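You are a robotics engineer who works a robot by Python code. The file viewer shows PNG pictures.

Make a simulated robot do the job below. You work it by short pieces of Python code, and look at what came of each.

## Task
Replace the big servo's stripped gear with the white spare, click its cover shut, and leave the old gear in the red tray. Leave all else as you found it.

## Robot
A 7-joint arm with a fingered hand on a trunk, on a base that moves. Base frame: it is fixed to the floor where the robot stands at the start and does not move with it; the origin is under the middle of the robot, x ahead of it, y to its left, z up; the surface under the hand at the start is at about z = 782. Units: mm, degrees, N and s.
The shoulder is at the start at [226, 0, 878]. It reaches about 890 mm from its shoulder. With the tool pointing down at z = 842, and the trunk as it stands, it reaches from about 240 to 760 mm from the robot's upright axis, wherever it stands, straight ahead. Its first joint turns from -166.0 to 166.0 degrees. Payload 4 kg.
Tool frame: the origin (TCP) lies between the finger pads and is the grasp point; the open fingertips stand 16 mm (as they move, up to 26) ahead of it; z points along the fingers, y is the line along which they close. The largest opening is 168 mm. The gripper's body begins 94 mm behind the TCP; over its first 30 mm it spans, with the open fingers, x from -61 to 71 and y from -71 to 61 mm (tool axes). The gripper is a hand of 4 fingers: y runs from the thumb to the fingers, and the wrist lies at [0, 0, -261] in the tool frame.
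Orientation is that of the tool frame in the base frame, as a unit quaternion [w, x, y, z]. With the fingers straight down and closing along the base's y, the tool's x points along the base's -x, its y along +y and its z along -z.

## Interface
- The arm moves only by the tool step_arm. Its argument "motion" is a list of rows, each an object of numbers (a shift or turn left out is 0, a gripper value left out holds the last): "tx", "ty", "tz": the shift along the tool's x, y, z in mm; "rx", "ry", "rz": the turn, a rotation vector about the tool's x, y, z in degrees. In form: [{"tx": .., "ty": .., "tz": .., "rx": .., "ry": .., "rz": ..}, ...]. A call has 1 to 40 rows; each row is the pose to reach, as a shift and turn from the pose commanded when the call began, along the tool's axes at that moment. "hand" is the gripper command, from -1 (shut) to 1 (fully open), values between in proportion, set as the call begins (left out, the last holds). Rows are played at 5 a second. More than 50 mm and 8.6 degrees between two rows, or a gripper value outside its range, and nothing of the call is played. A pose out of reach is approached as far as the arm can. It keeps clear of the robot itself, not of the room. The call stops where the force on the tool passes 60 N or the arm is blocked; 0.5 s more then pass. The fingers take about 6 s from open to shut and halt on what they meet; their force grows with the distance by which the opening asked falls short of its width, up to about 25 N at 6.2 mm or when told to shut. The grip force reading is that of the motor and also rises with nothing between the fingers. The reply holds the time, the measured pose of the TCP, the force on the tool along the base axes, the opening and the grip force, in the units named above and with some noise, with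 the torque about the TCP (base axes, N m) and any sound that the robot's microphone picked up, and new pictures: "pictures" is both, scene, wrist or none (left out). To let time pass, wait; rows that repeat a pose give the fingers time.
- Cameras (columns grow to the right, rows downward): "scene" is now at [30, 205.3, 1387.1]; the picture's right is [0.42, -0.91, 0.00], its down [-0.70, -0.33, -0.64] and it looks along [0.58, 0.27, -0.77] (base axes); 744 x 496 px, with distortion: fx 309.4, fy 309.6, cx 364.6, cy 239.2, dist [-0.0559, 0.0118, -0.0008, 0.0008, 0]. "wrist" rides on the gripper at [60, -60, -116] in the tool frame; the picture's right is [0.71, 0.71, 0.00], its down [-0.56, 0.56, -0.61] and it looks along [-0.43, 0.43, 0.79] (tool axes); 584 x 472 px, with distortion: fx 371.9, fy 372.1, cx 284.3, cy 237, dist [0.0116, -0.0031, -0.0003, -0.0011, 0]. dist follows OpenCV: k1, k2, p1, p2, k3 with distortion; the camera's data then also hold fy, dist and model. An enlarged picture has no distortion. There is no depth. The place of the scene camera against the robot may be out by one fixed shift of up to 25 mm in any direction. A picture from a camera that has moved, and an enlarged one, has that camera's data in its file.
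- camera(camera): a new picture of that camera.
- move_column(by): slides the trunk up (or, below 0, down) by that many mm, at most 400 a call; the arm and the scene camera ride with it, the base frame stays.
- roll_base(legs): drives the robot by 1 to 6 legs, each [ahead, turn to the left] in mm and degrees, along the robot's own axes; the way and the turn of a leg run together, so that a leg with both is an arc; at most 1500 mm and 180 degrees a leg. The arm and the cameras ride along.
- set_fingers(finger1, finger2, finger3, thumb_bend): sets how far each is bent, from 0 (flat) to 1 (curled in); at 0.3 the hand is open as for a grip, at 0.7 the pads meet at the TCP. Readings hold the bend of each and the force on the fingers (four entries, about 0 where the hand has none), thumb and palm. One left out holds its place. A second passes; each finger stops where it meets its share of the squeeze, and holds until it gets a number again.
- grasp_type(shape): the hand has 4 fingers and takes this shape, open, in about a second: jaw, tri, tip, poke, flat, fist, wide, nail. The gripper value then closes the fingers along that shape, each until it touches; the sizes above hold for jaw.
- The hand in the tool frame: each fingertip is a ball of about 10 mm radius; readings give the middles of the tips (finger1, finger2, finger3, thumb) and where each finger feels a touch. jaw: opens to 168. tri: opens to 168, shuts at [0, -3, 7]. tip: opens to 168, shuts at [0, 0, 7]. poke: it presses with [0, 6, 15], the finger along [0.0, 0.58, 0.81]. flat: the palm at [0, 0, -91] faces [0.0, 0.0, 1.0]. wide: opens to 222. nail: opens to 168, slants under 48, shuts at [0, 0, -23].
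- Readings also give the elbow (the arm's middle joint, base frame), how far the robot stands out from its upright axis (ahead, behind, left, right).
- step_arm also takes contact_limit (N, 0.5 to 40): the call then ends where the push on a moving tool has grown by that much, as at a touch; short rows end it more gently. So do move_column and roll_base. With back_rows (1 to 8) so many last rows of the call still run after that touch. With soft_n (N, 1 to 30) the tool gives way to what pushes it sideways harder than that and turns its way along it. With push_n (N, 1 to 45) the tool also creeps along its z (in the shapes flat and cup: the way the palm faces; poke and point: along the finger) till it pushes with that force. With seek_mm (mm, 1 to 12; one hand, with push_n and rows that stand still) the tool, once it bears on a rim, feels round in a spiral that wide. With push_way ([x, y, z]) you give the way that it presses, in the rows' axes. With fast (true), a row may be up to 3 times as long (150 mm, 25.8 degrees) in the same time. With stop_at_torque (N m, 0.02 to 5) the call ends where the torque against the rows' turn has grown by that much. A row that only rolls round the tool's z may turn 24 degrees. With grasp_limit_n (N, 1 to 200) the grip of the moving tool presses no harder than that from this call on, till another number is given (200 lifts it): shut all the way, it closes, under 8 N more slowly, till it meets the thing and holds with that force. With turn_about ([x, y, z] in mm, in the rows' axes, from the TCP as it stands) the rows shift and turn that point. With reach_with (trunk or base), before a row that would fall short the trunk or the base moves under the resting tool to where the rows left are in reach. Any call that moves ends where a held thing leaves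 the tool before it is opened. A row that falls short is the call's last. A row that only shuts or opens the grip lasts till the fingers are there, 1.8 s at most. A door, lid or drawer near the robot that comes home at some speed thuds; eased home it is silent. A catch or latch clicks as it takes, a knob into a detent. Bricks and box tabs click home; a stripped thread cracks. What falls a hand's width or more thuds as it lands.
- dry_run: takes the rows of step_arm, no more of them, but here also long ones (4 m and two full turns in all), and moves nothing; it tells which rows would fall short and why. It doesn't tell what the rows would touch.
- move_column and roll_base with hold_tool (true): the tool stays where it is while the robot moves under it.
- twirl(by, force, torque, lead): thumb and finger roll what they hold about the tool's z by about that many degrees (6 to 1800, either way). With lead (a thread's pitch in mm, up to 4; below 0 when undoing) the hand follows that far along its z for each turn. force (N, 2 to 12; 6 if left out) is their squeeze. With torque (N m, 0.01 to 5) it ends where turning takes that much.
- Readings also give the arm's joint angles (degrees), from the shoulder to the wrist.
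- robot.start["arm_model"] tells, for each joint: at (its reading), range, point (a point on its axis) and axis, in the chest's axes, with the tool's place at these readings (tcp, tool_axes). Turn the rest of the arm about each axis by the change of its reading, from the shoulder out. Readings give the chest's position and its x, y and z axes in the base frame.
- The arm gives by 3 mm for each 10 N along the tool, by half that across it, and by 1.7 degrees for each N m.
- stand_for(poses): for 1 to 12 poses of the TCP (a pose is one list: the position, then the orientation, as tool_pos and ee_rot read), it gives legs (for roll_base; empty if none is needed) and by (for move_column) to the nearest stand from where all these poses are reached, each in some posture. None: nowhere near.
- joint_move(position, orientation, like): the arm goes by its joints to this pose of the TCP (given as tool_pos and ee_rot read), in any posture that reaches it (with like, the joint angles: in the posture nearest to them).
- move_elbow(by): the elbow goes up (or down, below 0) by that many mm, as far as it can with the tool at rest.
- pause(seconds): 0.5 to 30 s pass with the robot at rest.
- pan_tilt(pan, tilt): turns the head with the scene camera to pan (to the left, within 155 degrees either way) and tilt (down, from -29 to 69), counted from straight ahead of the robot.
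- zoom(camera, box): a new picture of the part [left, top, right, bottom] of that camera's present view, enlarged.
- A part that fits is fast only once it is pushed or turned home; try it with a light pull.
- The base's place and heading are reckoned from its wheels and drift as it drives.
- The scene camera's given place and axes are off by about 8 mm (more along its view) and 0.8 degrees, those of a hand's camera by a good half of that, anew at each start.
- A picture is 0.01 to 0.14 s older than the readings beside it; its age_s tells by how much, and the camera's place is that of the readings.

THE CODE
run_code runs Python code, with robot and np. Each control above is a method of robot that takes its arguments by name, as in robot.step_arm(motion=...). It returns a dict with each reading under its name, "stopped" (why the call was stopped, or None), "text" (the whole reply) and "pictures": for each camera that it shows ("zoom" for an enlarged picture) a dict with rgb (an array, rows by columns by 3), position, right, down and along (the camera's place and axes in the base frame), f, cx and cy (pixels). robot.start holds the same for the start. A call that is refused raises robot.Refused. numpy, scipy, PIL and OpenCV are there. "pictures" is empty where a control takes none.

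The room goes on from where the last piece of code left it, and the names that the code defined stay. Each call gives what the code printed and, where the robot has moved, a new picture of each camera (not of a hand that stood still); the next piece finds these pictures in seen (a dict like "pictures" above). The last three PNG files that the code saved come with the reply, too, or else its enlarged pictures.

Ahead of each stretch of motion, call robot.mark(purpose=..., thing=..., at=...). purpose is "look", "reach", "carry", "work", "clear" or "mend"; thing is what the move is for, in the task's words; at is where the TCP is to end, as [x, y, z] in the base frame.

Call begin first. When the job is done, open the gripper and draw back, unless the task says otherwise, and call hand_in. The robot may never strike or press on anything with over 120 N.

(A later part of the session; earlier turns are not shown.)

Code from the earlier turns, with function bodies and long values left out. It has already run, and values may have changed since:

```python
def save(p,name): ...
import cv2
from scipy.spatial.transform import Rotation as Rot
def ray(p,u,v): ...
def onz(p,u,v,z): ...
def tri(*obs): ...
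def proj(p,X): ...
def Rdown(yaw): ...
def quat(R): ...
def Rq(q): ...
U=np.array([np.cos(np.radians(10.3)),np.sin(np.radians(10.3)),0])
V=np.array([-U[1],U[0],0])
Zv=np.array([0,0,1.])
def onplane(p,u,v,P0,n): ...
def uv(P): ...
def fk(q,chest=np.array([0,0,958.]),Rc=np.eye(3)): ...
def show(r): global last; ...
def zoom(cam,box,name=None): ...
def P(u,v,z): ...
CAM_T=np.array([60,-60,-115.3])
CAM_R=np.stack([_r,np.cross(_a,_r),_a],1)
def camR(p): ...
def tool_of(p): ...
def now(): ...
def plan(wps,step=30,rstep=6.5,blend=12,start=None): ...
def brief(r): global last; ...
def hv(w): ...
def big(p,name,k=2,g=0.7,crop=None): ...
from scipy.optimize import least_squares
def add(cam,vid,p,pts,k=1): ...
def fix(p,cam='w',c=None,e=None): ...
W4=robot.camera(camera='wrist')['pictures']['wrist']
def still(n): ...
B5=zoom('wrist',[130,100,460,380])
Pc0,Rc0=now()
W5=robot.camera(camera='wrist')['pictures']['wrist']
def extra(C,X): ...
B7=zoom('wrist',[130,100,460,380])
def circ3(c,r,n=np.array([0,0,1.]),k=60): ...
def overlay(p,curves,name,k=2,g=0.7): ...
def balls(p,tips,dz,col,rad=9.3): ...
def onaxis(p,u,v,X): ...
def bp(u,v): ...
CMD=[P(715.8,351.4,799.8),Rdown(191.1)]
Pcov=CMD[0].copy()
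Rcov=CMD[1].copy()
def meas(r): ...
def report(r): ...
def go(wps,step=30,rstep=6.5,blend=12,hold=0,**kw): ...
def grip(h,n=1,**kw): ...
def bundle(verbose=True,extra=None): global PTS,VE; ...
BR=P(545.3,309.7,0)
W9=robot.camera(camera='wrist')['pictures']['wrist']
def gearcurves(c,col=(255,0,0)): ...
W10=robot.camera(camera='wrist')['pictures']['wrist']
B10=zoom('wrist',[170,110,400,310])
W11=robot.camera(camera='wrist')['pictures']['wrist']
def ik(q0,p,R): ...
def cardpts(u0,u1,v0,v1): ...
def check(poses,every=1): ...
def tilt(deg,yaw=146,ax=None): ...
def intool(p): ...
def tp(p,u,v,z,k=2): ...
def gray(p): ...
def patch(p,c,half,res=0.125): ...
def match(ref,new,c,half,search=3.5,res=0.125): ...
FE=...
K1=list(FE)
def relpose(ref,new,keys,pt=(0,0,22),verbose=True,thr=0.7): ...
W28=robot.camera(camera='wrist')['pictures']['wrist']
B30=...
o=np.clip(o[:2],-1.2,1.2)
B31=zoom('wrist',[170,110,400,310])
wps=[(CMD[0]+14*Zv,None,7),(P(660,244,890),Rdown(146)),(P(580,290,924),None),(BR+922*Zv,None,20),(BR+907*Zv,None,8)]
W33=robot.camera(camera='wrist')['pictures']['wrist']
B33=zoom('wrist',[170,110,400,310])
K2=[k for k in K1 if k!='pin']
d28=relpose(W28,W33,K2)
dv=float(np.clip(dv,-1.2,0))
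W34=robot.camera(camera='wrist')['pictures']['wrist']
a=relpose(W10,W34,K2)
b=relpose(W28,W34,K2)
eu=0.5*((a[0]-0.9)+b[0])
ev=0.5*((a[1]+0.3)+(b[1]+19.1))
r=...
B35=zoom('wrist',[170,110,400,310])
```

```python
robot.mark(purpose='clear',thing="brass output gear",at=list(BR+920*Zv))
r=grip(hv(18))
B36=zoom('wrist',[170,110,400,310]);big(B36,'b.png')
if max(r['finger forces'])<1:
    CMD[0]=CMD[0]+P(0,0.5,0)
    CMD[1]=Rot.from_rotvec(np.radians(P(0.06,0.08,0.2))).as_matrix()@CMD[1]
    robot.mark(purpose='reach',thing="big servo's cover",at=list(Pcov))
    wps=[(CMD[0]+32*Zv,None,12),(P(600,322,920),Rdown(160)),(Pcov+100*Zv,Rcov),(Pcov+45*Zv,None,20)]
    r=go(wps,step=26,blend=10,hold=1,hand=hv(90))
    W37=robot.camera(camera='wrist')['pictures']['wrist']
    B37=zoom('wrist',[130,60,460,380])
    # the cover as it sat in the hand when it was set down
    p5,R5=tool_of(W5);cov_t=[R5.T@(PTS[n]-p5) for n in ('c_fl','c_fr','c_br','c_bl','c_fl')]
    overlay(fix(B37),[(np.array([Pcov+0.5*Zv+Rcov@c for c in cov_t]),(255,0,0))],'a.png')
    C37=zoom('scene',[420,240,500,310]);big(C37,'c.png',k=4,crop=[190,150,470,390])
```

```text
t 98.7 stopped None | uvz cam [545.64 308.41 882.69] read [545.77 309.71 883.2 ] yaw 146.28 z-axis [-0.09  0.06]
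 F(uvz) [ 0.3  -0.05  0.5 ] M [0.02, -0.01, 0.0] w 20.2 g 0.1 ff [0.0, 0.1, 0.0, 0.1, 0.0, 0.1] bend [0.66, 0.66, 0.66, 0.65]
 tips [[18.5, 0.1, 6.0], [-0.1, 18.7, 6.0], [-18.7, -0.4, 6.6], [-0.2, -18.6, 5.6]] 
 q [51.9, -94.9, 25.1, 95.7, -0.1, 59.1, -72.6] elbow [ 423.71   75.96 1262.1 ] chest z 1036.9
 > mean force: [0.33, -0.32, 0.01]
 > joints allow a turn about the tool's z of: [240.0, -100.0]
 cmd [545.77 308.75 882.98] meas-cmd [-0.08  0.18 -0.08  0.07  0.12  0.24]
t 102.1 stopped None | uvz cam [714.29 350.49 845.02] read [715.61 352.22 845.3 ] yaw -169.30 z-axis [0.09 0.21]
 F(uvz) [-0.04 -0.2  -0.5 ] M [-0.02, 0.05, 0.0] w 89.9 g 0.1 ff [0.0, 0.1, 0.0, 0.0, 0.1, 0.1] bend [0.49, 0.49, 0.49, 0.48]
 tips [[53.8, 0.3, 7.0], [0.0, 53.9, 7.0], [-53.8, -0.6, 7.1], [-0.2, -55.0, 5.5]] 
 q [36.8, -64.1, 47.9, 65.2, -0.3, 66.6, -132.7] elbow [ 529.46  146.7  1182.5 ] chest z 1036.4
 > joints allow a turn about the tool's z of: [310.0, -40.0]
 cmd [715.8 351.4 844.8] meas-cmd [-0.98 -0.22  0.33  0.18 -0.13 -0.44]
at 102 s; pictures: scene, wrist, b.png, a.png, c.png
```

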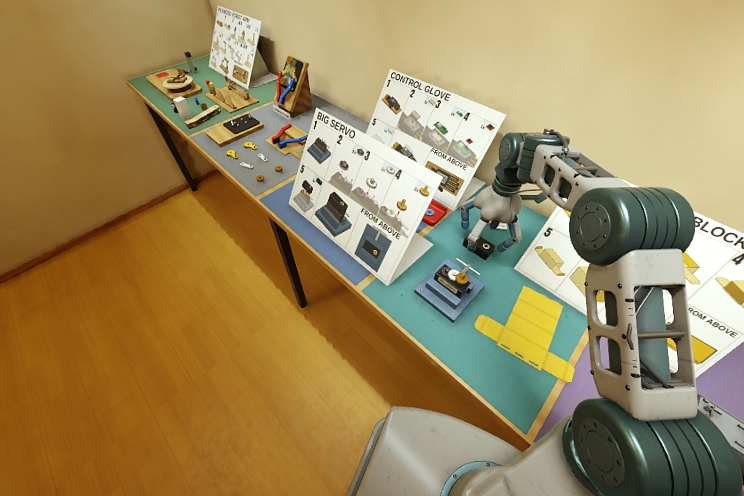

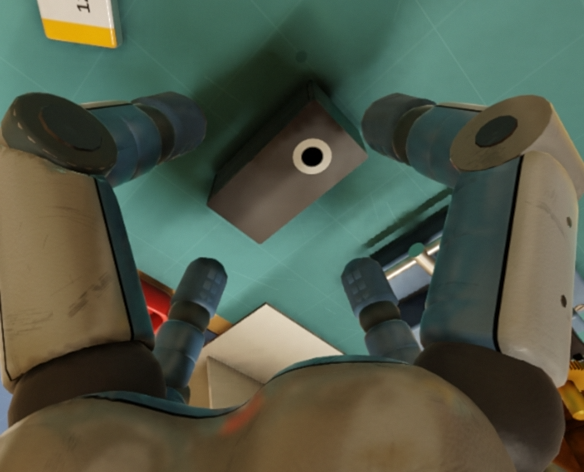

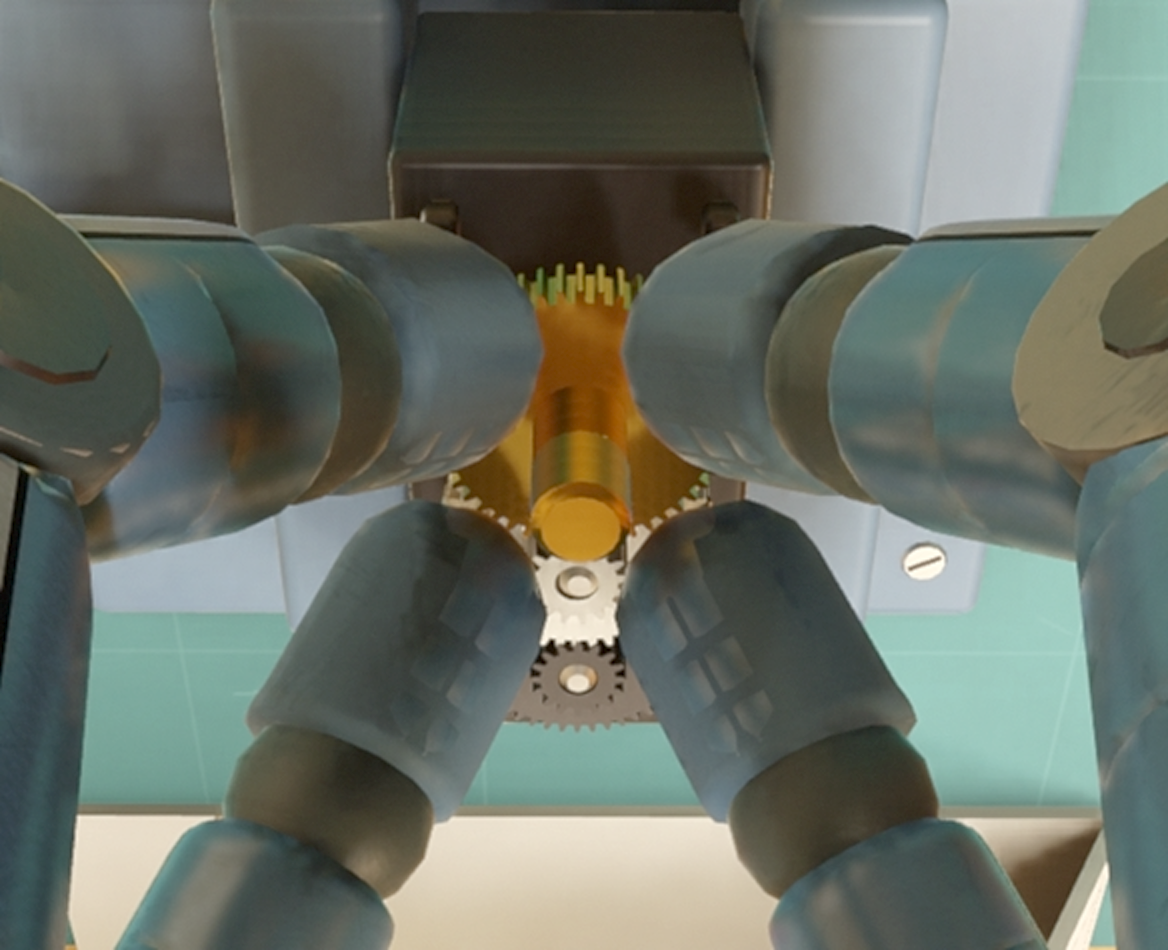

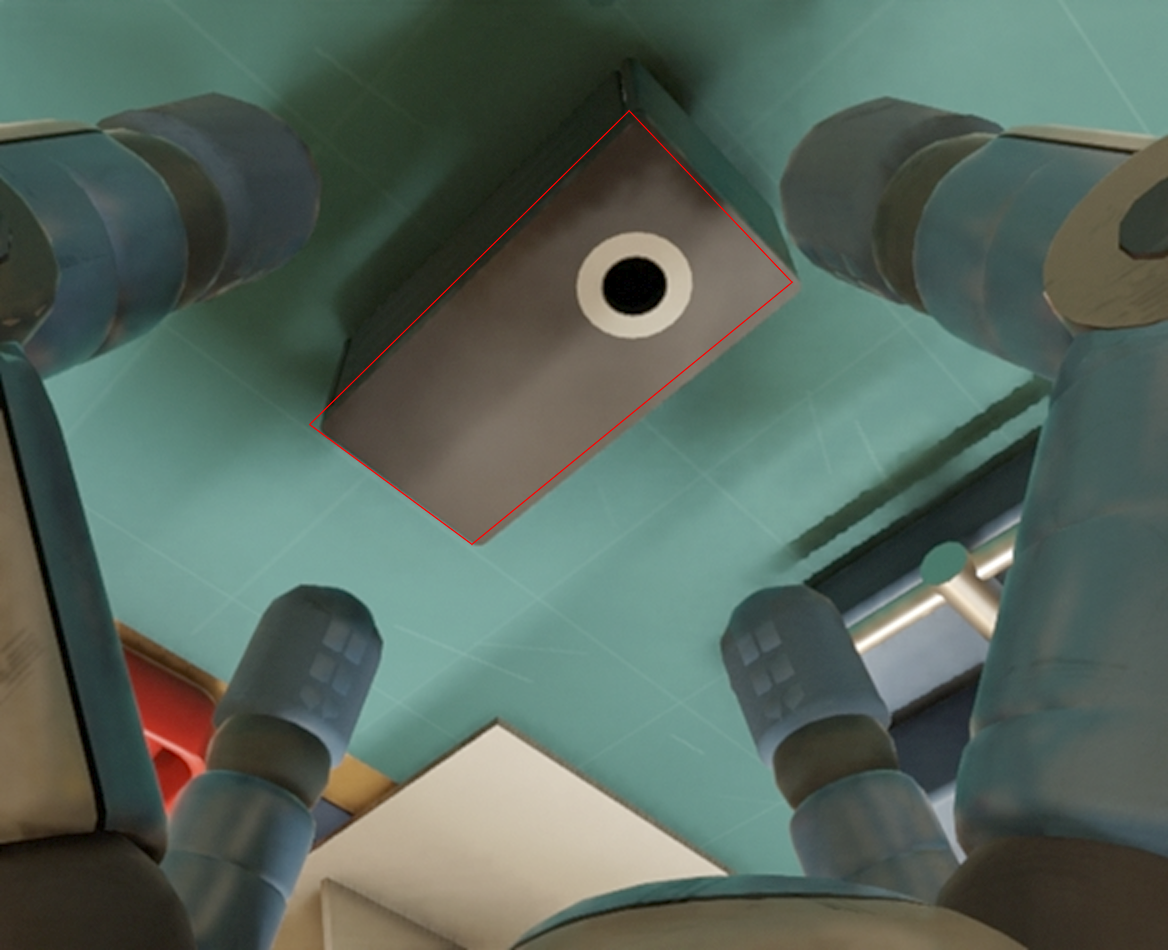

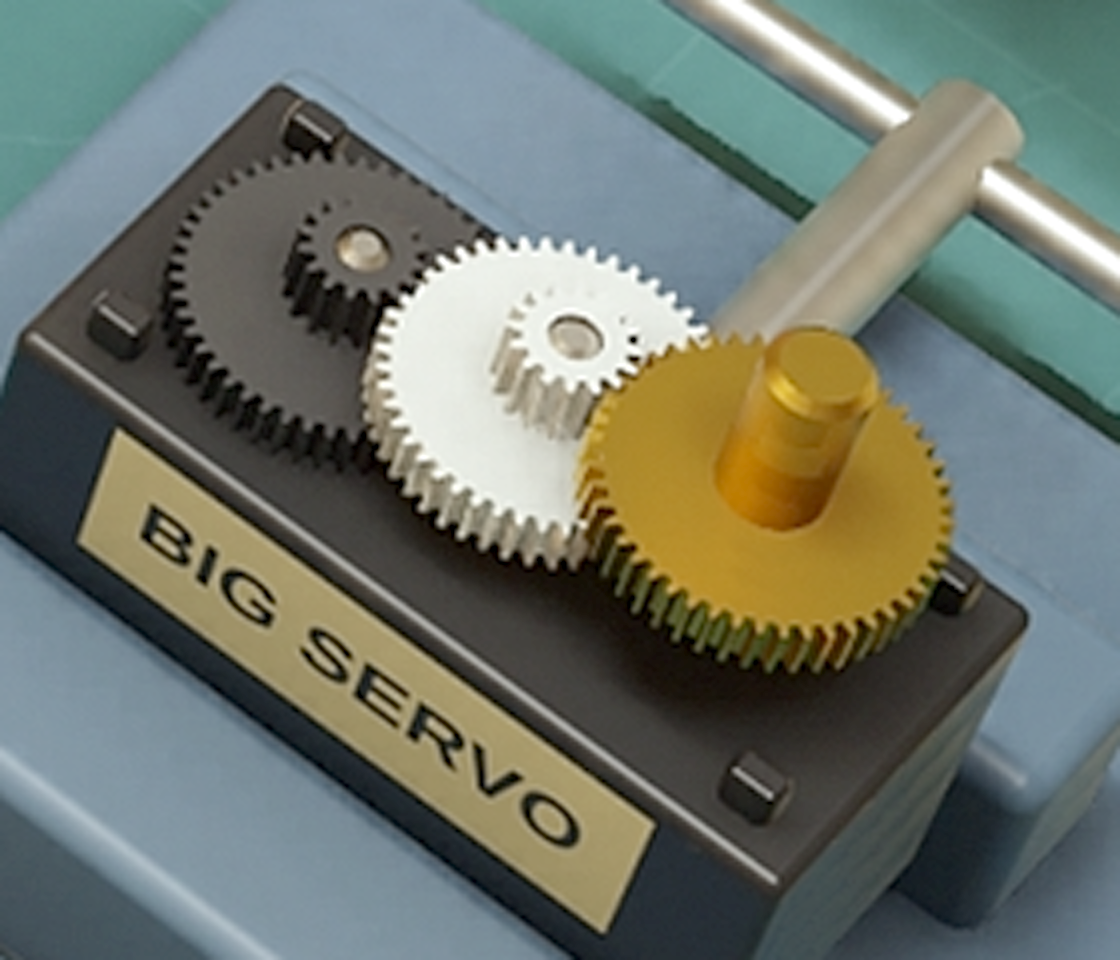

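```python
CMD[0]=CMD[0]+P(-0.9,0,0)
CMD[1]=Rot.from_rotvec(np.radians(P(0.12,-0.08,-0.35))).as_matrix()@CMD[1]
r=go([(P(714.8,351.4,800.3),Rcov)],step=12,hold=1)
B38=zoom('wrist',[130,100,460,380]);big(B38,'b.png')
if r['stopped'] is None and max(r['finger forces'])<1:
    r=grip(-1,8,grasp_limit_n=200)
    W39=robot.camera(camera='wrist')['pictures']['wrist']
    B39=zoom('wrist',[130,100,460,380]);big(B39,'a.png')
```

```text
t 103.8 stopped None | uvz cam [716.55 349.43 799.66] read [716.82 350.48 799.8 ] yaw -168.78 z-axis [0.09 0.06]
 F(uvz) [0.23 0.16 0.6 ] M [0.0, -0.01, 0.02] w 89.9 g 0.1 ff [0.1, 0.0, 0.0, 0.0, 0.0, 0.0] bend [0.49, 0.49, 0.49, 0.48]
 tips [[53.8, 0.3, 7.0], [0.0, 53.9, 7.0], [-53.8, -0.6, 7.1], [-0.2, -55.0, 5.5]] 
 q [37.0, -64.2, 52.3, 66.8, -0.3, 60.8, -133.4] elbow [ 534.78  153.05 1165.1 ] chest z 1036.4
 > joints allow a turn about the tool's z of: [310.0, -40.0]
 cmd [714.8 351.4 800.3] meas-cmd [ 1.86 -1.55 -0.58  0.11 -0.05  0.11]
t 107.8 stopped None | uvz cam [716.6  349.64 799.56] read [716.85 350.68 799.6 ] yaw -168.78 z-axis [0.09 0.06]
 F(uvz) [-0.12 -0.08 -1.  ] M [0.01, 0.04, 0.0] w 47.0 g 25.3 ff [23.1, 21.6, 22.8, 0.1, 23.9, 0.0] bend [0.54, 0.62, 0.54, 0.62]
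 tips [[44.5, 0.2, 6.3], [-0.5, 25.8, 5.7], [-44.2, -0.5, 5.6], [0.2, -23.6, 5.9]] 
 q [37.0, -64.2, 52.3, 66.8, -0.3, 60.8, -133.3] elbow [ 536.61  154.14 1167.9 ] chest z 1036.4
 > mean force: [0.1, -0.07, 0.32]
 > touch: [[37.6, 0.1, 7.6], [0.0, 19.3, 6.1], [-37.7, 0.1, 5.9], [0.2, -18.1, 5.7]]
 > joints allow a turn about the tool's z of: [310.0, -40.0]
 cmd [714.8 351.4 800.3] meas-cmd [ 1.9  -1.35 -0.72  0.11 -0.05  0.11]
at 108 s; pictures: scene, wrist, b.png, a.png
```

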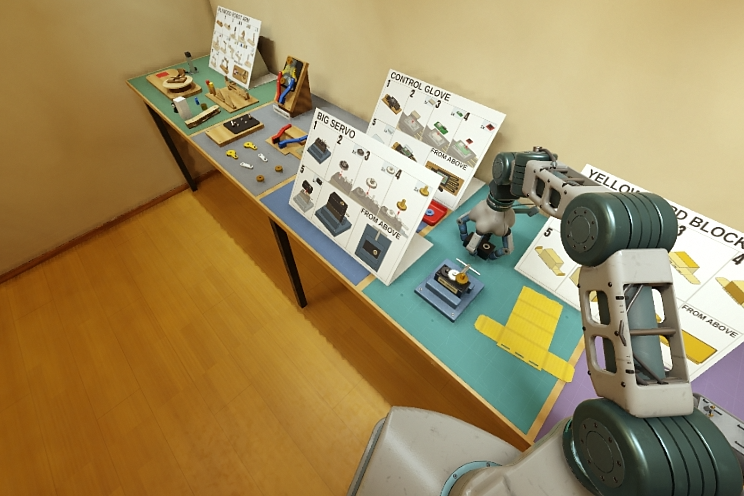

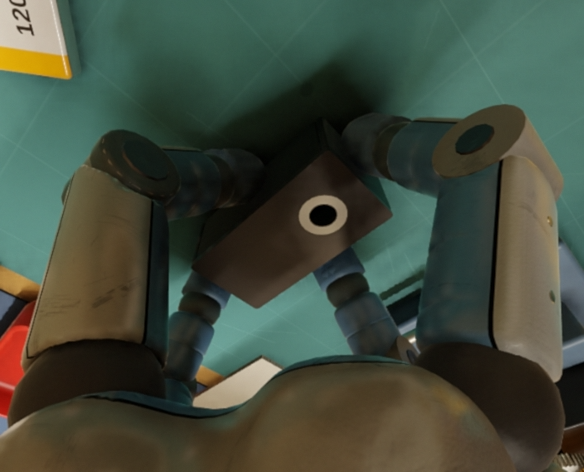

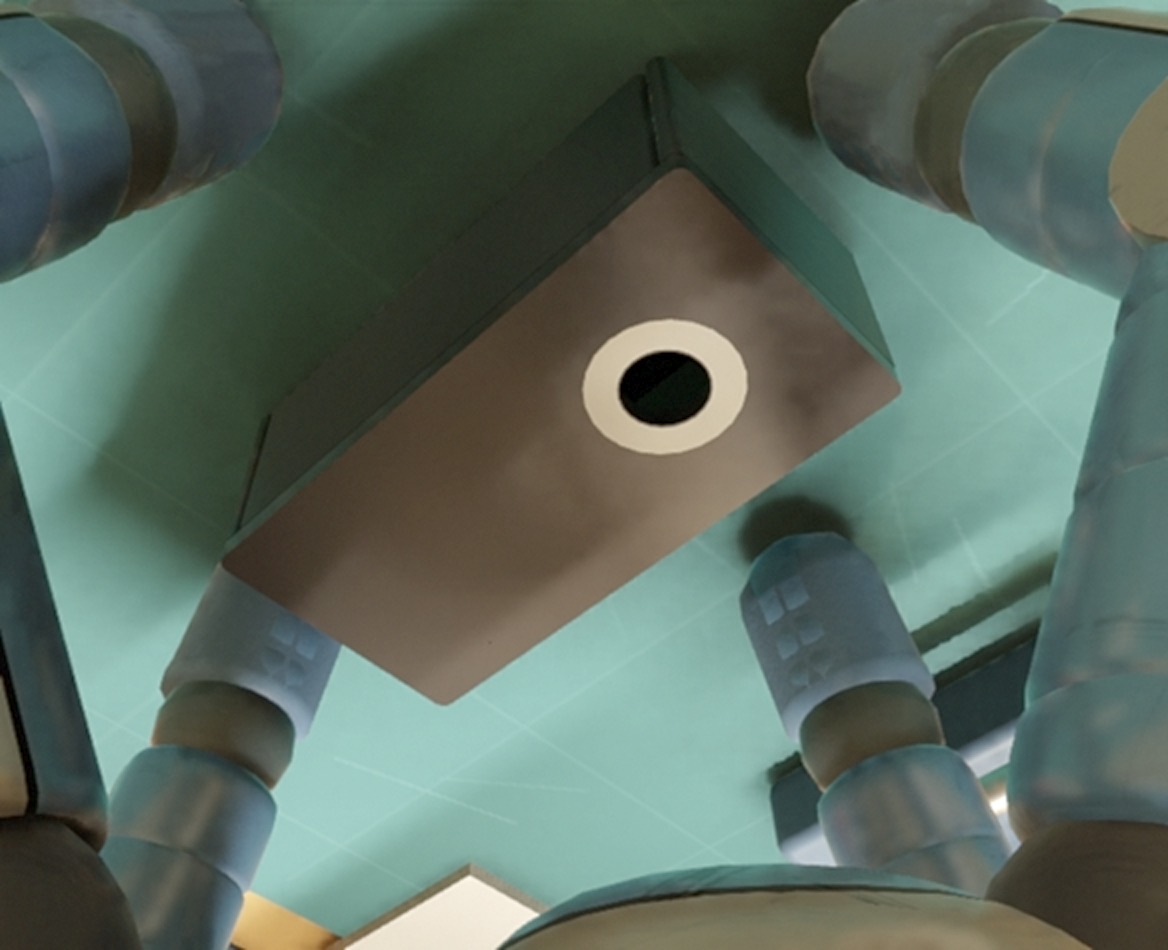

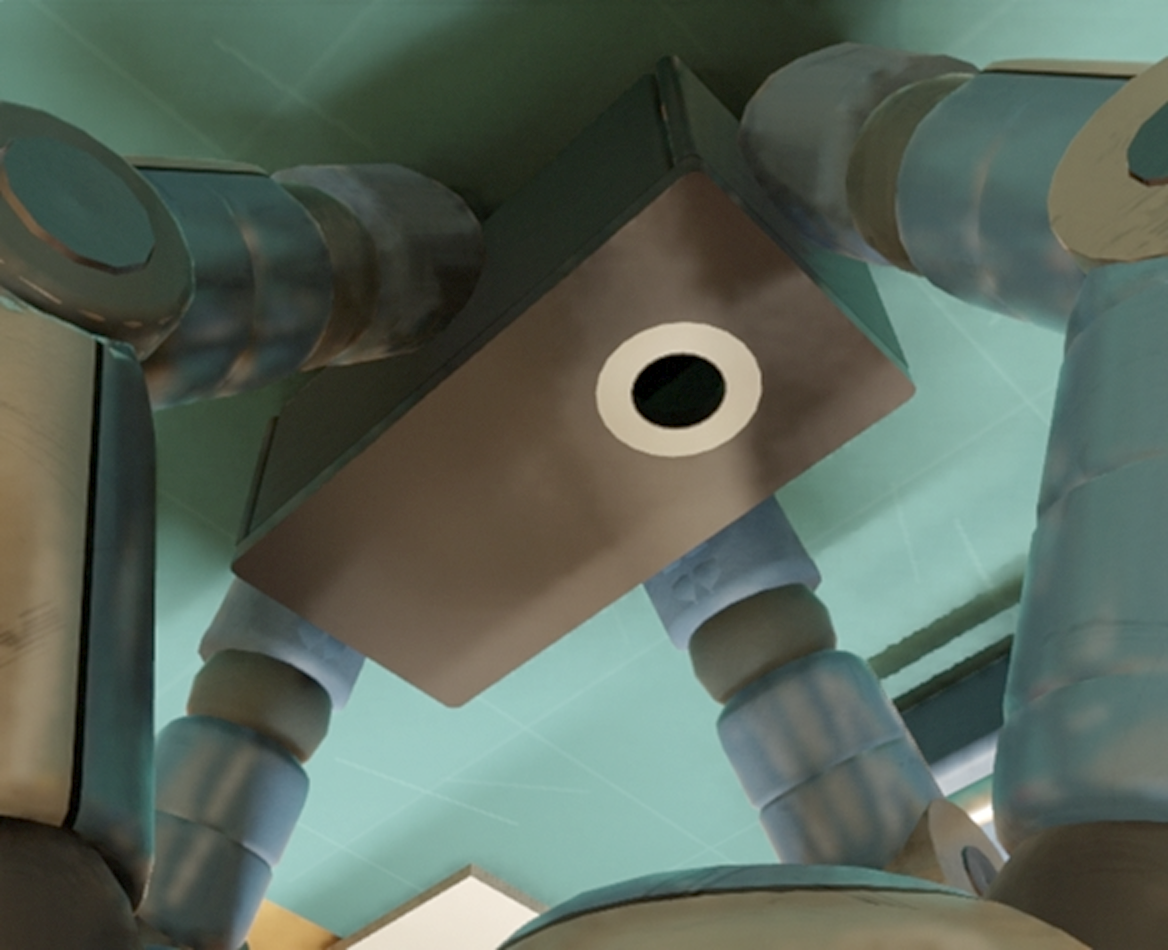

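```python
from scipy.ndimage import map_coordinates
def tool191(p):
    q=dict(p);R=Rdown(190.3);q['position']=R@CAM_T;q['right'],q['down'],q['along']=(R@CAM_R).T
    return fix(q)
def covfit(p,x0=np.array([0,0,11.3,0,18.8,37.5,8.3]),free=7):
    f=tool191(p);im=cv2.GaussianBlur(np.log(p['rgb'][...,0].astype(np.float32)+10),(0,0),0.8)
    def model(x):
        a,b,rr=x[4:];pts=[];nr=[]
        for t in np.linspace(-.85,.85,16): pts+=[(a,t*b),(-a,t*b)];nr+=[(1,0),(-1,0)]
        for t in np.linspace(-.8,.8,10): pts+=[(t*a,b),(t*a,-b)];nr+=[(0,1),(0,-1)]
        for t in np.linspace(0,2*np.pi,30,endpoint=False): pts.append((rr*np.cos(t),-18.9+rr*np.sin(t)));nr.append((np.cos(t),np.sin(t)))
        c,s=np.cos(np.radians(x[3])),np.sin(np.radians(x[3]));M=np.array([[c,s],[-s,c]])
        to=lambda q:(np.array(q)@M+x[:2])@np.array([U,V])+x[2]*Zv
        pts=np.array(pts);nr=np.array(nr);tg=nr[:,::-1]*[-1,1]
        q=proj(f,to(pts));d=proj(f,to(pts+.1*tg))-q;d/=np.linalg.norm(d,axis=1)[:,None]
        return q,d[:,::-1]*[-1,1]
    x=np.array(x0,float)
    for w in (8,4,2.5):
        q,n=model(x);t=np.arange(-w,w+.01,.1);S=q[:,None]+t[None,:,None]*n[:,None]
        g=np.abs(np.gradient(map_coordinates(im,[S[...,1],S[...,0]],order=3),axis=1));E=q+t[g.argmax(1)][:,None]*n
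        s=least_squares(lambda y:((model(np.r_[y,x[free:]])[0]-E)*n).sum(1),x[:free],loss='cauchy',f_scale=.4 if w<8 else 1.5);x[:free]=s.x
    return x,np.median(np.abs(s.fun))
x5,e=covfit(B5);print(x5,e);print(covfit(B7,x5,4));print(covfit(B39,x5+[-1,0,0,0,0,0,0],4))
robot.mark(purpose='carry',thing="big servo's cover",at=list(Pc0))
CMD[0]=CMD[0]+P(1.2,-0.7,-0.3)
CMD[1]=Rot.from_rotvec(np.radians(P(0.08,0,0.05))).as_matrix()@CMD[1]
wps=[(CMD[0]+25*Zv,None,12),(P(712,350,920),None),(P(546.3,328.6,928),Rdown(191.1)),(P(546.3,328.6,909),None,10)]
r=go(wps,step=28,blend=11,hold=2)
W40=robot.camera(camera='wrist')['pictures']['wrist']
B40=zoom('wrist',[130,100,460,380]);x40,e=covfit(B40,x5+[-1,0,0,0,0,0,0],4);print('in hand',x40-x5,e)
big(W40,'a.png');big(W5,'b.png')
C40=zoom('scene',[400,220,520,320],'c.png')
```

```text
[-1.19  0.59 12.2  -0.6  19.27 37.88  9.06] 0.21467861254566484
(array([-1.05,  0.41, 12.43, -0.49, 19.27, 37.88,  9.06]), np.float64(0.24776307787036767))
(array([-2.2 ,  0.34, 12.83, -1.25, 19.27, 37.88,  9.06]), np.float64(0.3907025822002773))
t 111.5 stopped None | uvz cam [546.74 329.55 908.87] read [545.85 329.71 908.7 ] yaw -168.89 z-axis [-0.18 -0.02]
 F(uvz) [-0.11 -0.59 -0.2 ] M [0.03, -0.02, 0.02] w 47.0 g 25.5 ff [23.1, 22.1, 22.8, 0.0, 23.4, 0.0] bend [0.54, 0.62, 0.54, 0.62]
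 tips [[44.5, 0.2, 6.3], [-0.5, 25.8, 5.7], [-44.2, -0.5, 5.6], [0.0, -24.0, 6.3]] 
 q [48.9, -93.1, 25.1, 90.1, -0.4, 64.9, -116.2] elbow [ 424.25   82.27 1259.6 ] chest z 1036.8
 > mean force: [-0.28, 0.05, -0.19]
 > touch: [[38.2, 0.0, 7.0], [0.2, 20.0, 5.0], [-37.4, 0.5, 5.9], [0.4, -18.1, 6.3]]
 > joints allow a turn about the tool's z of: [290.0, -50.0]
 cmd [546.3 328.6 909. ] meas-cmd [ 0.09  1.02 -0.2  -0.05  0.13  0.05]
in hand [-1.04 -0.34  0.89  0.04  0.    0.    0.  ] 0.16376988434632442
at 112 s; pictures: scene, wrist, a.png, b.png, c.png
```

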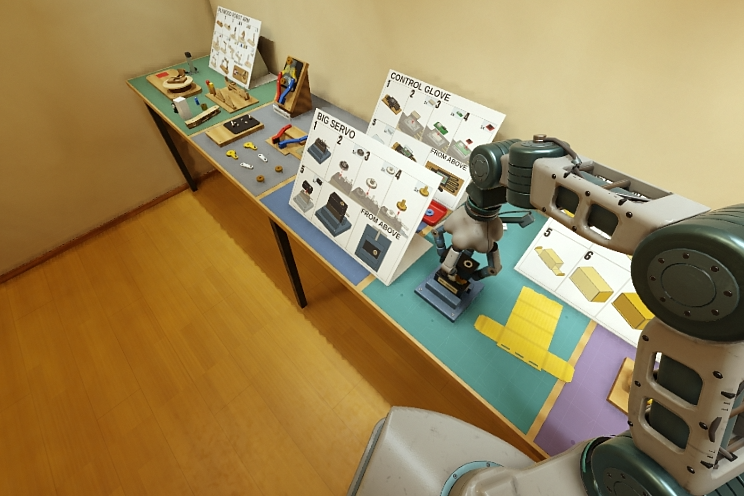

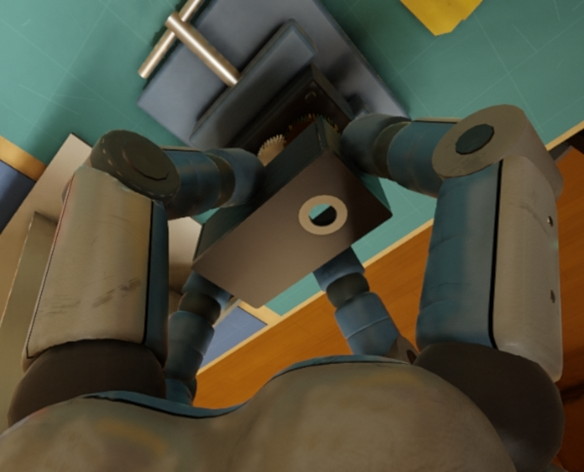

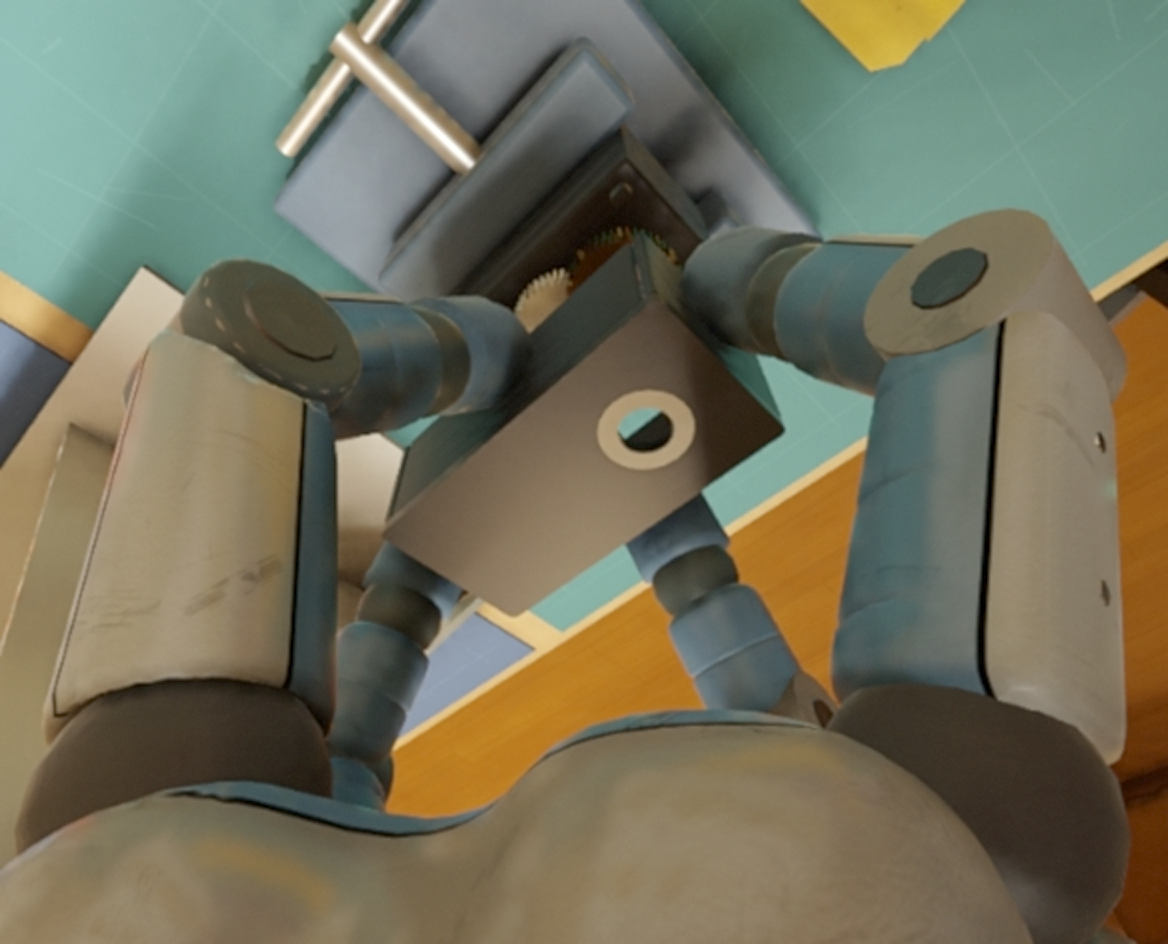

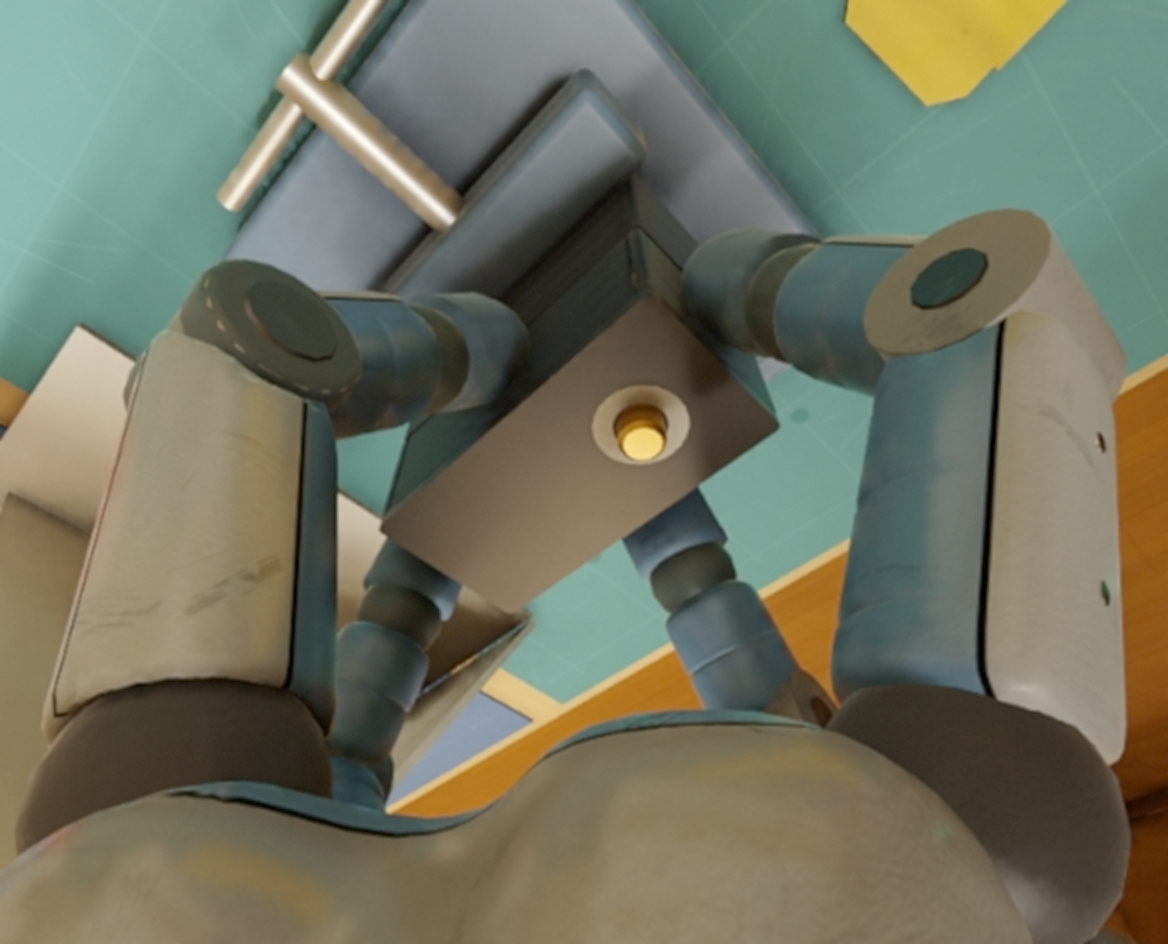

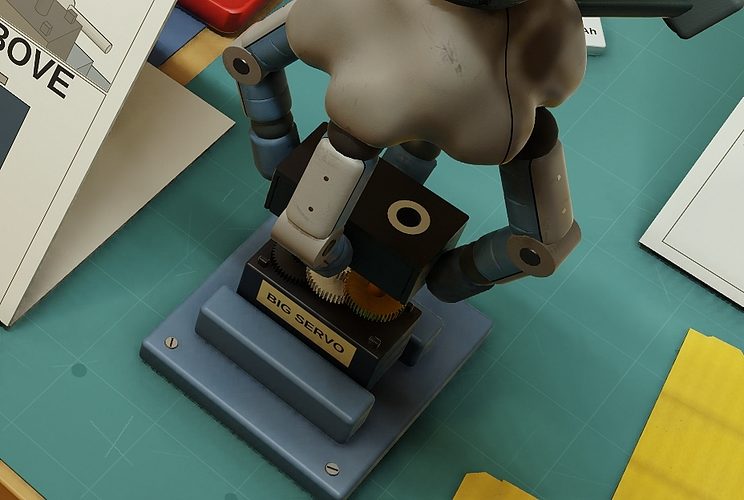

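```python
f5=fix(W5)
def at5(u,v,z): return onz(f5,u/2-.25,v/2-.25,z)
FE.update(rodL=(at5(229,200,811),5),spin=(at5(300,80,813),7),root=(at5(445,213,813),5),jawB=(at5(583,82,820),5),net=(at5(935,98,783),7),net2=(at5(998,65,783),5),cardb=(at5(80,332,783),6),card2=(at5(14,497,785),4))
K3=['rodL','spin','root','jawB','net','net2','cardb']
print('W4-W5',relpose(W5,W4,K3,pt=(0,0,-12)))
d=relpose(W5,W40,K3,pt=(0,0,-12));print('now-W5',d)
TGT=-(x40-x5)[:3];e=np.clip(d[:2]-TGT[:2],-1.5,1.5);print('err',e)
CMD[1]=Rot.from_rotvec(np.radians(P(-0.05,0.13,0.05))).as_matrix()@CMD[1]
c=CMD[0]-P(*e,0)
r=go([(c-6*Zv,Rdown(191.05)),(c-33*Zv,None)],step=4,blend=0,contact_limit=4,hold=1)
W41=robot.camera(camera='wrist')['pictures']['wrist']
B41=zoom('wrist',[130,100,460,380]);big(B41,'a.png');print('in hand',covfit(B41,x40,4)[0]-x5)
d=relpose(W5,W41,K3,pt=(0,0,-12));print('now-W5',d,'err',d[:3]-TGT)
C41=zoom('scene',[410,240,500,320],'c.png')
```

```text
[(('spin', 0.98), [-0.2, -0.2]), (('root', 0.98), [0.8, 0.4]), (('jawB', 0.98), [-0.7, -0.3]), (('net', 0.99), [1.3, -0.4]), (('net2', 0.99), [-0.8, 0.6])] [-0.27  0.09  1.15 -0.01  0.07 -0.01]
W4-W5 [-0.38 -0.16  0.51  0.06 -0.   -0.06]
    [(('rodL', 0.91), [0.2, 3.5]), (('spin', 0.86), [1.2, -0.0]), (('root', 0.98), [-0.0, 0.1]), (('jawB', 0.93), [-0.7, -11.4]), (('net', 0.97), [-1.1, 1.4]), (('net2', 0.97), [1.1, -0.5]), (('cardb', 0.99), [-0.6, -0.2])] [-0.44 -0.98  1.67  0.08  0.07  0.06]
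now-W5 [ 0.52  0.34 45.42 -0.3   0.15  0.18]
err [-0.53  0.  ]
t 114.1 stopped None | uvz cam [547.86 329.   877.16] read [546.09 329.37 876.1 ] yaw -168.81 z-axis [-0.11 -0.06]
 F(uvz) [ 0.24 -0.35 -0.2 ] M [-0.01, 0.01, -0.03] w 47.0 g 24.4 ff [23.1, 22.1, 22.8, 0.1, 23.5, 0.1] bend [0.54, 0.62, 0.54, 0.62]
 tips [[44.5, 0.2, 6.3], [-0.5, 25.8, 5.7], [-44.2, -0.5, 5.6], [0.0, -24.0, 6.3]] 
 q [49.4, -93.4, 28.0, 92.6, -0.3, 59.5, -116.5] elbow [ 433.11   90.21 1251.7 ] chest z 1036.8
 > touch: [[37.8, 0.5, 7.4], [0.2, 19.7, 5.7], [-38.1, 0.5, 6.5], [0.2, -17.6, 5.9]]
 > joints allow a turn about the tool's z of: [290.0, -50.0]
 cmd [546.83 328.6  876.  ] meas-cmd [ 0.32  0.55  0.73 -0.1   0.14  0.14]
in hand [-0.92 -0.41  1.11  0.01  0.    0.    0.  ]
    [(('rodL', 0.94), [-0.0, 1.2]), (('spin', 0.95), [-0.2, 0.8]), (('root', 0.96), [-1.3, -0.3]), (('jawB', 0.96), [2.3, -3.2]), (('net', 0.97), [-0.2, 0.6]), (('net2', 0.98), [-0.1, 0.0]), (('cardb', 0.99), [0.2, -0.6])] [-0.53 -0.8   0.3   0.01  0.03 -0.04]
now-W5 [ 1.71 -0.02 12.24 -0.41  0.05  0.15] err [ 0.67 -0.35 13.12]
at 114 s; pictures: scene, wrist, a.png, c.png
```

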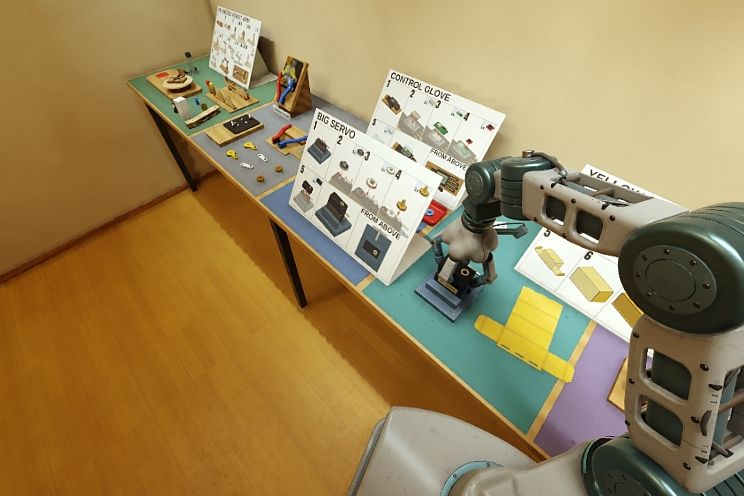

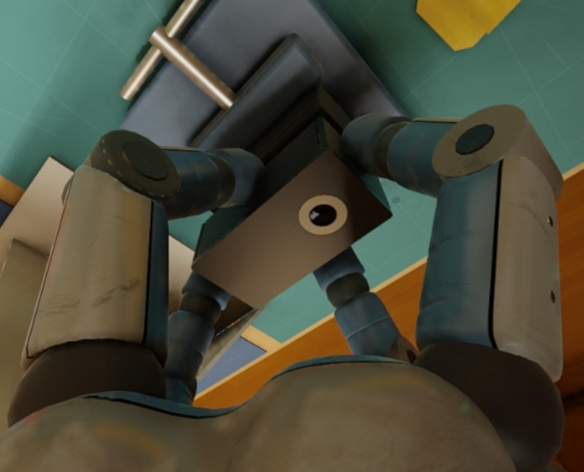

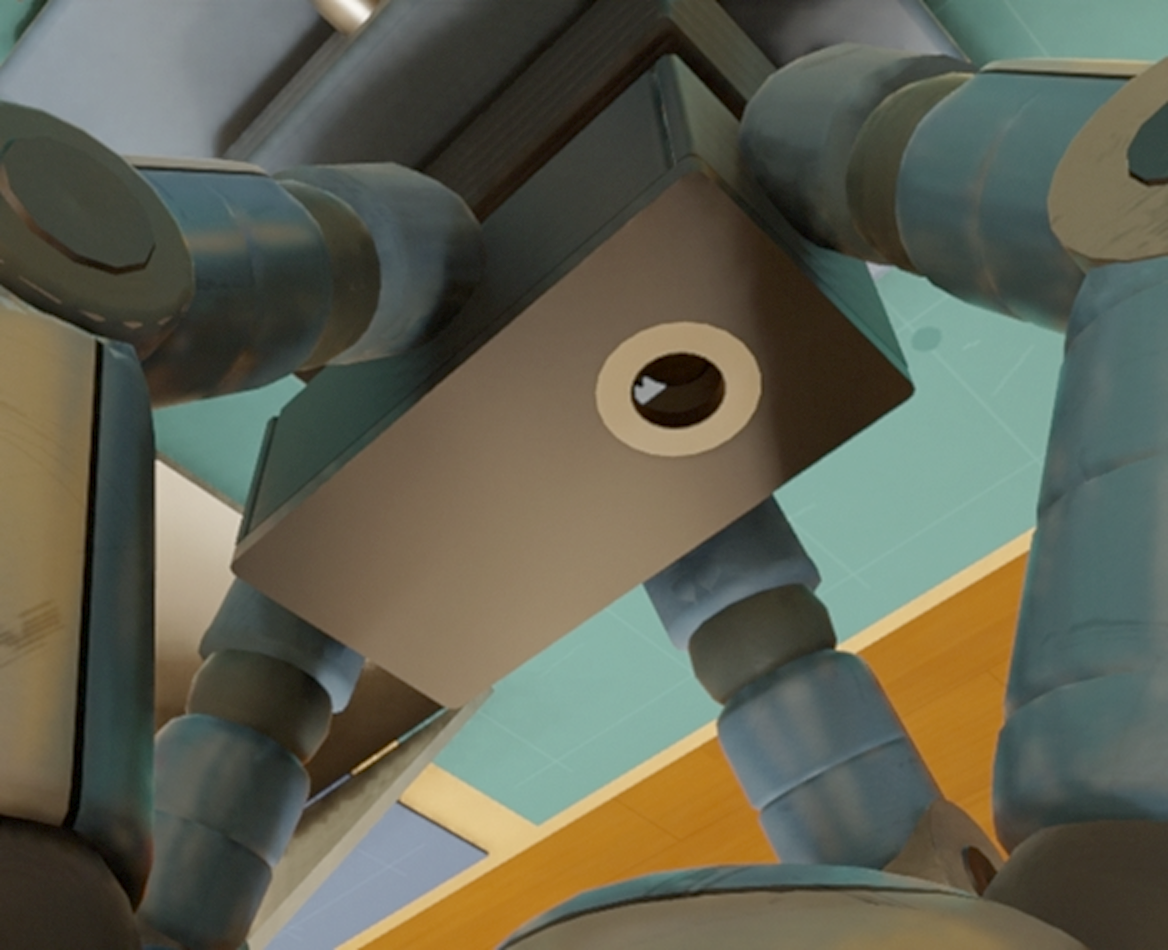

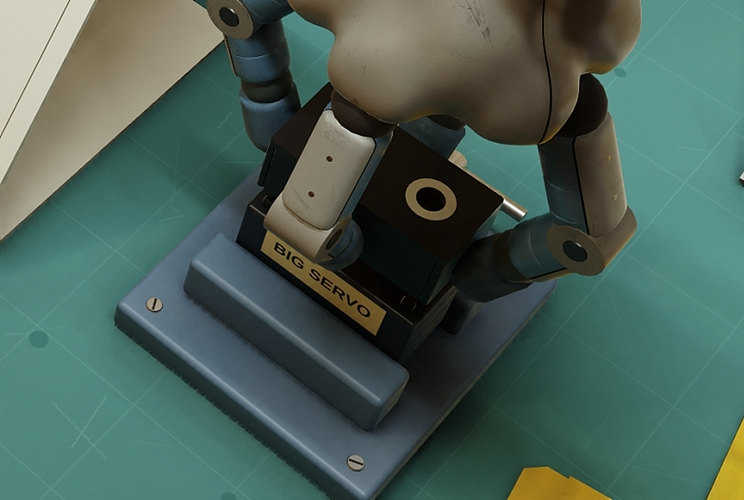

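```python
robot.mark(purpose='work',thing="big servo's cover, click it shut",at=list(P(546.2,329,864)))
c=CMD[0]+P(-0.7,0.35,0)
r=go([(c-2*Zv,Rdown(190.95)),(c-16*Zv,None)],step=1.5,blend=0,contact_limit=6)
def covcheck():
    global Wn,Bn
    Wn=robot.camera(camera='wrist')['pictures']['wrist']
    Bn=zoom('wrist',[130,100,460,380]);big(Bn,'a.png');h=covfit(Bn,x40,4)[0]-x5;print('in hand',h)
    d=relpose(W5,Wn,K3,pt=(0,0,-12));print('now-W5',d,'cover - its first place',d[:3]+h[:3])
    zoom('scene',[410,240,500,320],'c.png')
covcheck()
```

```text
t 117.3 stopped stopped in row 13: the force on the tool changed by as much as was asked; the commanded pose now lies on the row's line, as far along as the tool got | uvz cam [547.15 329.47 861.76] read [545.21 330.13 863.  ] yaw -168.94 z-axis [-0.24  0.  ]
 F(uvz) [-1.1  -1.02  0.6 ] M [0.03, 0.01, -0.02] w 47.0 g 25.0 ff [23.5, 22.9, 23.5, 0.0, 22.7, 0.0] bend [0.54, 0.62, 0.54, 0.62]
 tips [[44.5, 0.2, 6.3], [-0.5, 25.8, 5.7], [-44.2, -0.5, 5.6], [0.0, -24.0, 6.3]] 
 q [49.4, -93.5, 29.2, 93.5, -0.4, 57.4, -116.3] elbow [ 435.93   93.97 1248.3 ] chest z 1036.7
 > touch: [[38.3, 0.1, 6.1], [0.3, 20.1, 5.9], [-38.3, 0.1, 6.0], [0.6, -18.0, 5.8]]
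 > joints allow a turn about the tool's z of: [290.0, -50.0]
 > heard: snap
 > stopped in row 13: the force on the tool changed by as much as was asked; the commanded pose now lies on the row's line, as far along as the tool got
 cmd [546.13 328.95 862.26] meas-cmd [ 0.25  0.79  0.   -0.03  0.25  0.18]
in hand [-0.64 -0.53  1.25  0.09  0.    0.    0.  ]
    [(('rodL', 0.97), [-0.2, 1.4]), (('spin', 0.98), [-0.3, 0.3]), (('root', 0.98), [-1.0, -0.6]), (('jawB', 0.98), [1.8, -0.5]), (('net', 0.98), [-0.2, 0.2]), (('net2', 0.98), [0.0, -0.1]), (('cardb', 0.99), [0.3, -0.4])] [-0.85 -0.72  2.34 -0.   -0.01  0.07]
now-W5 [ 0.67  0.41 -1.18 -0.36  0.15  0.13] cover - its first place [ 0.03 -0.12  0.07]
at 117 s; pictures: scene, wrist, a.png, c.png
```

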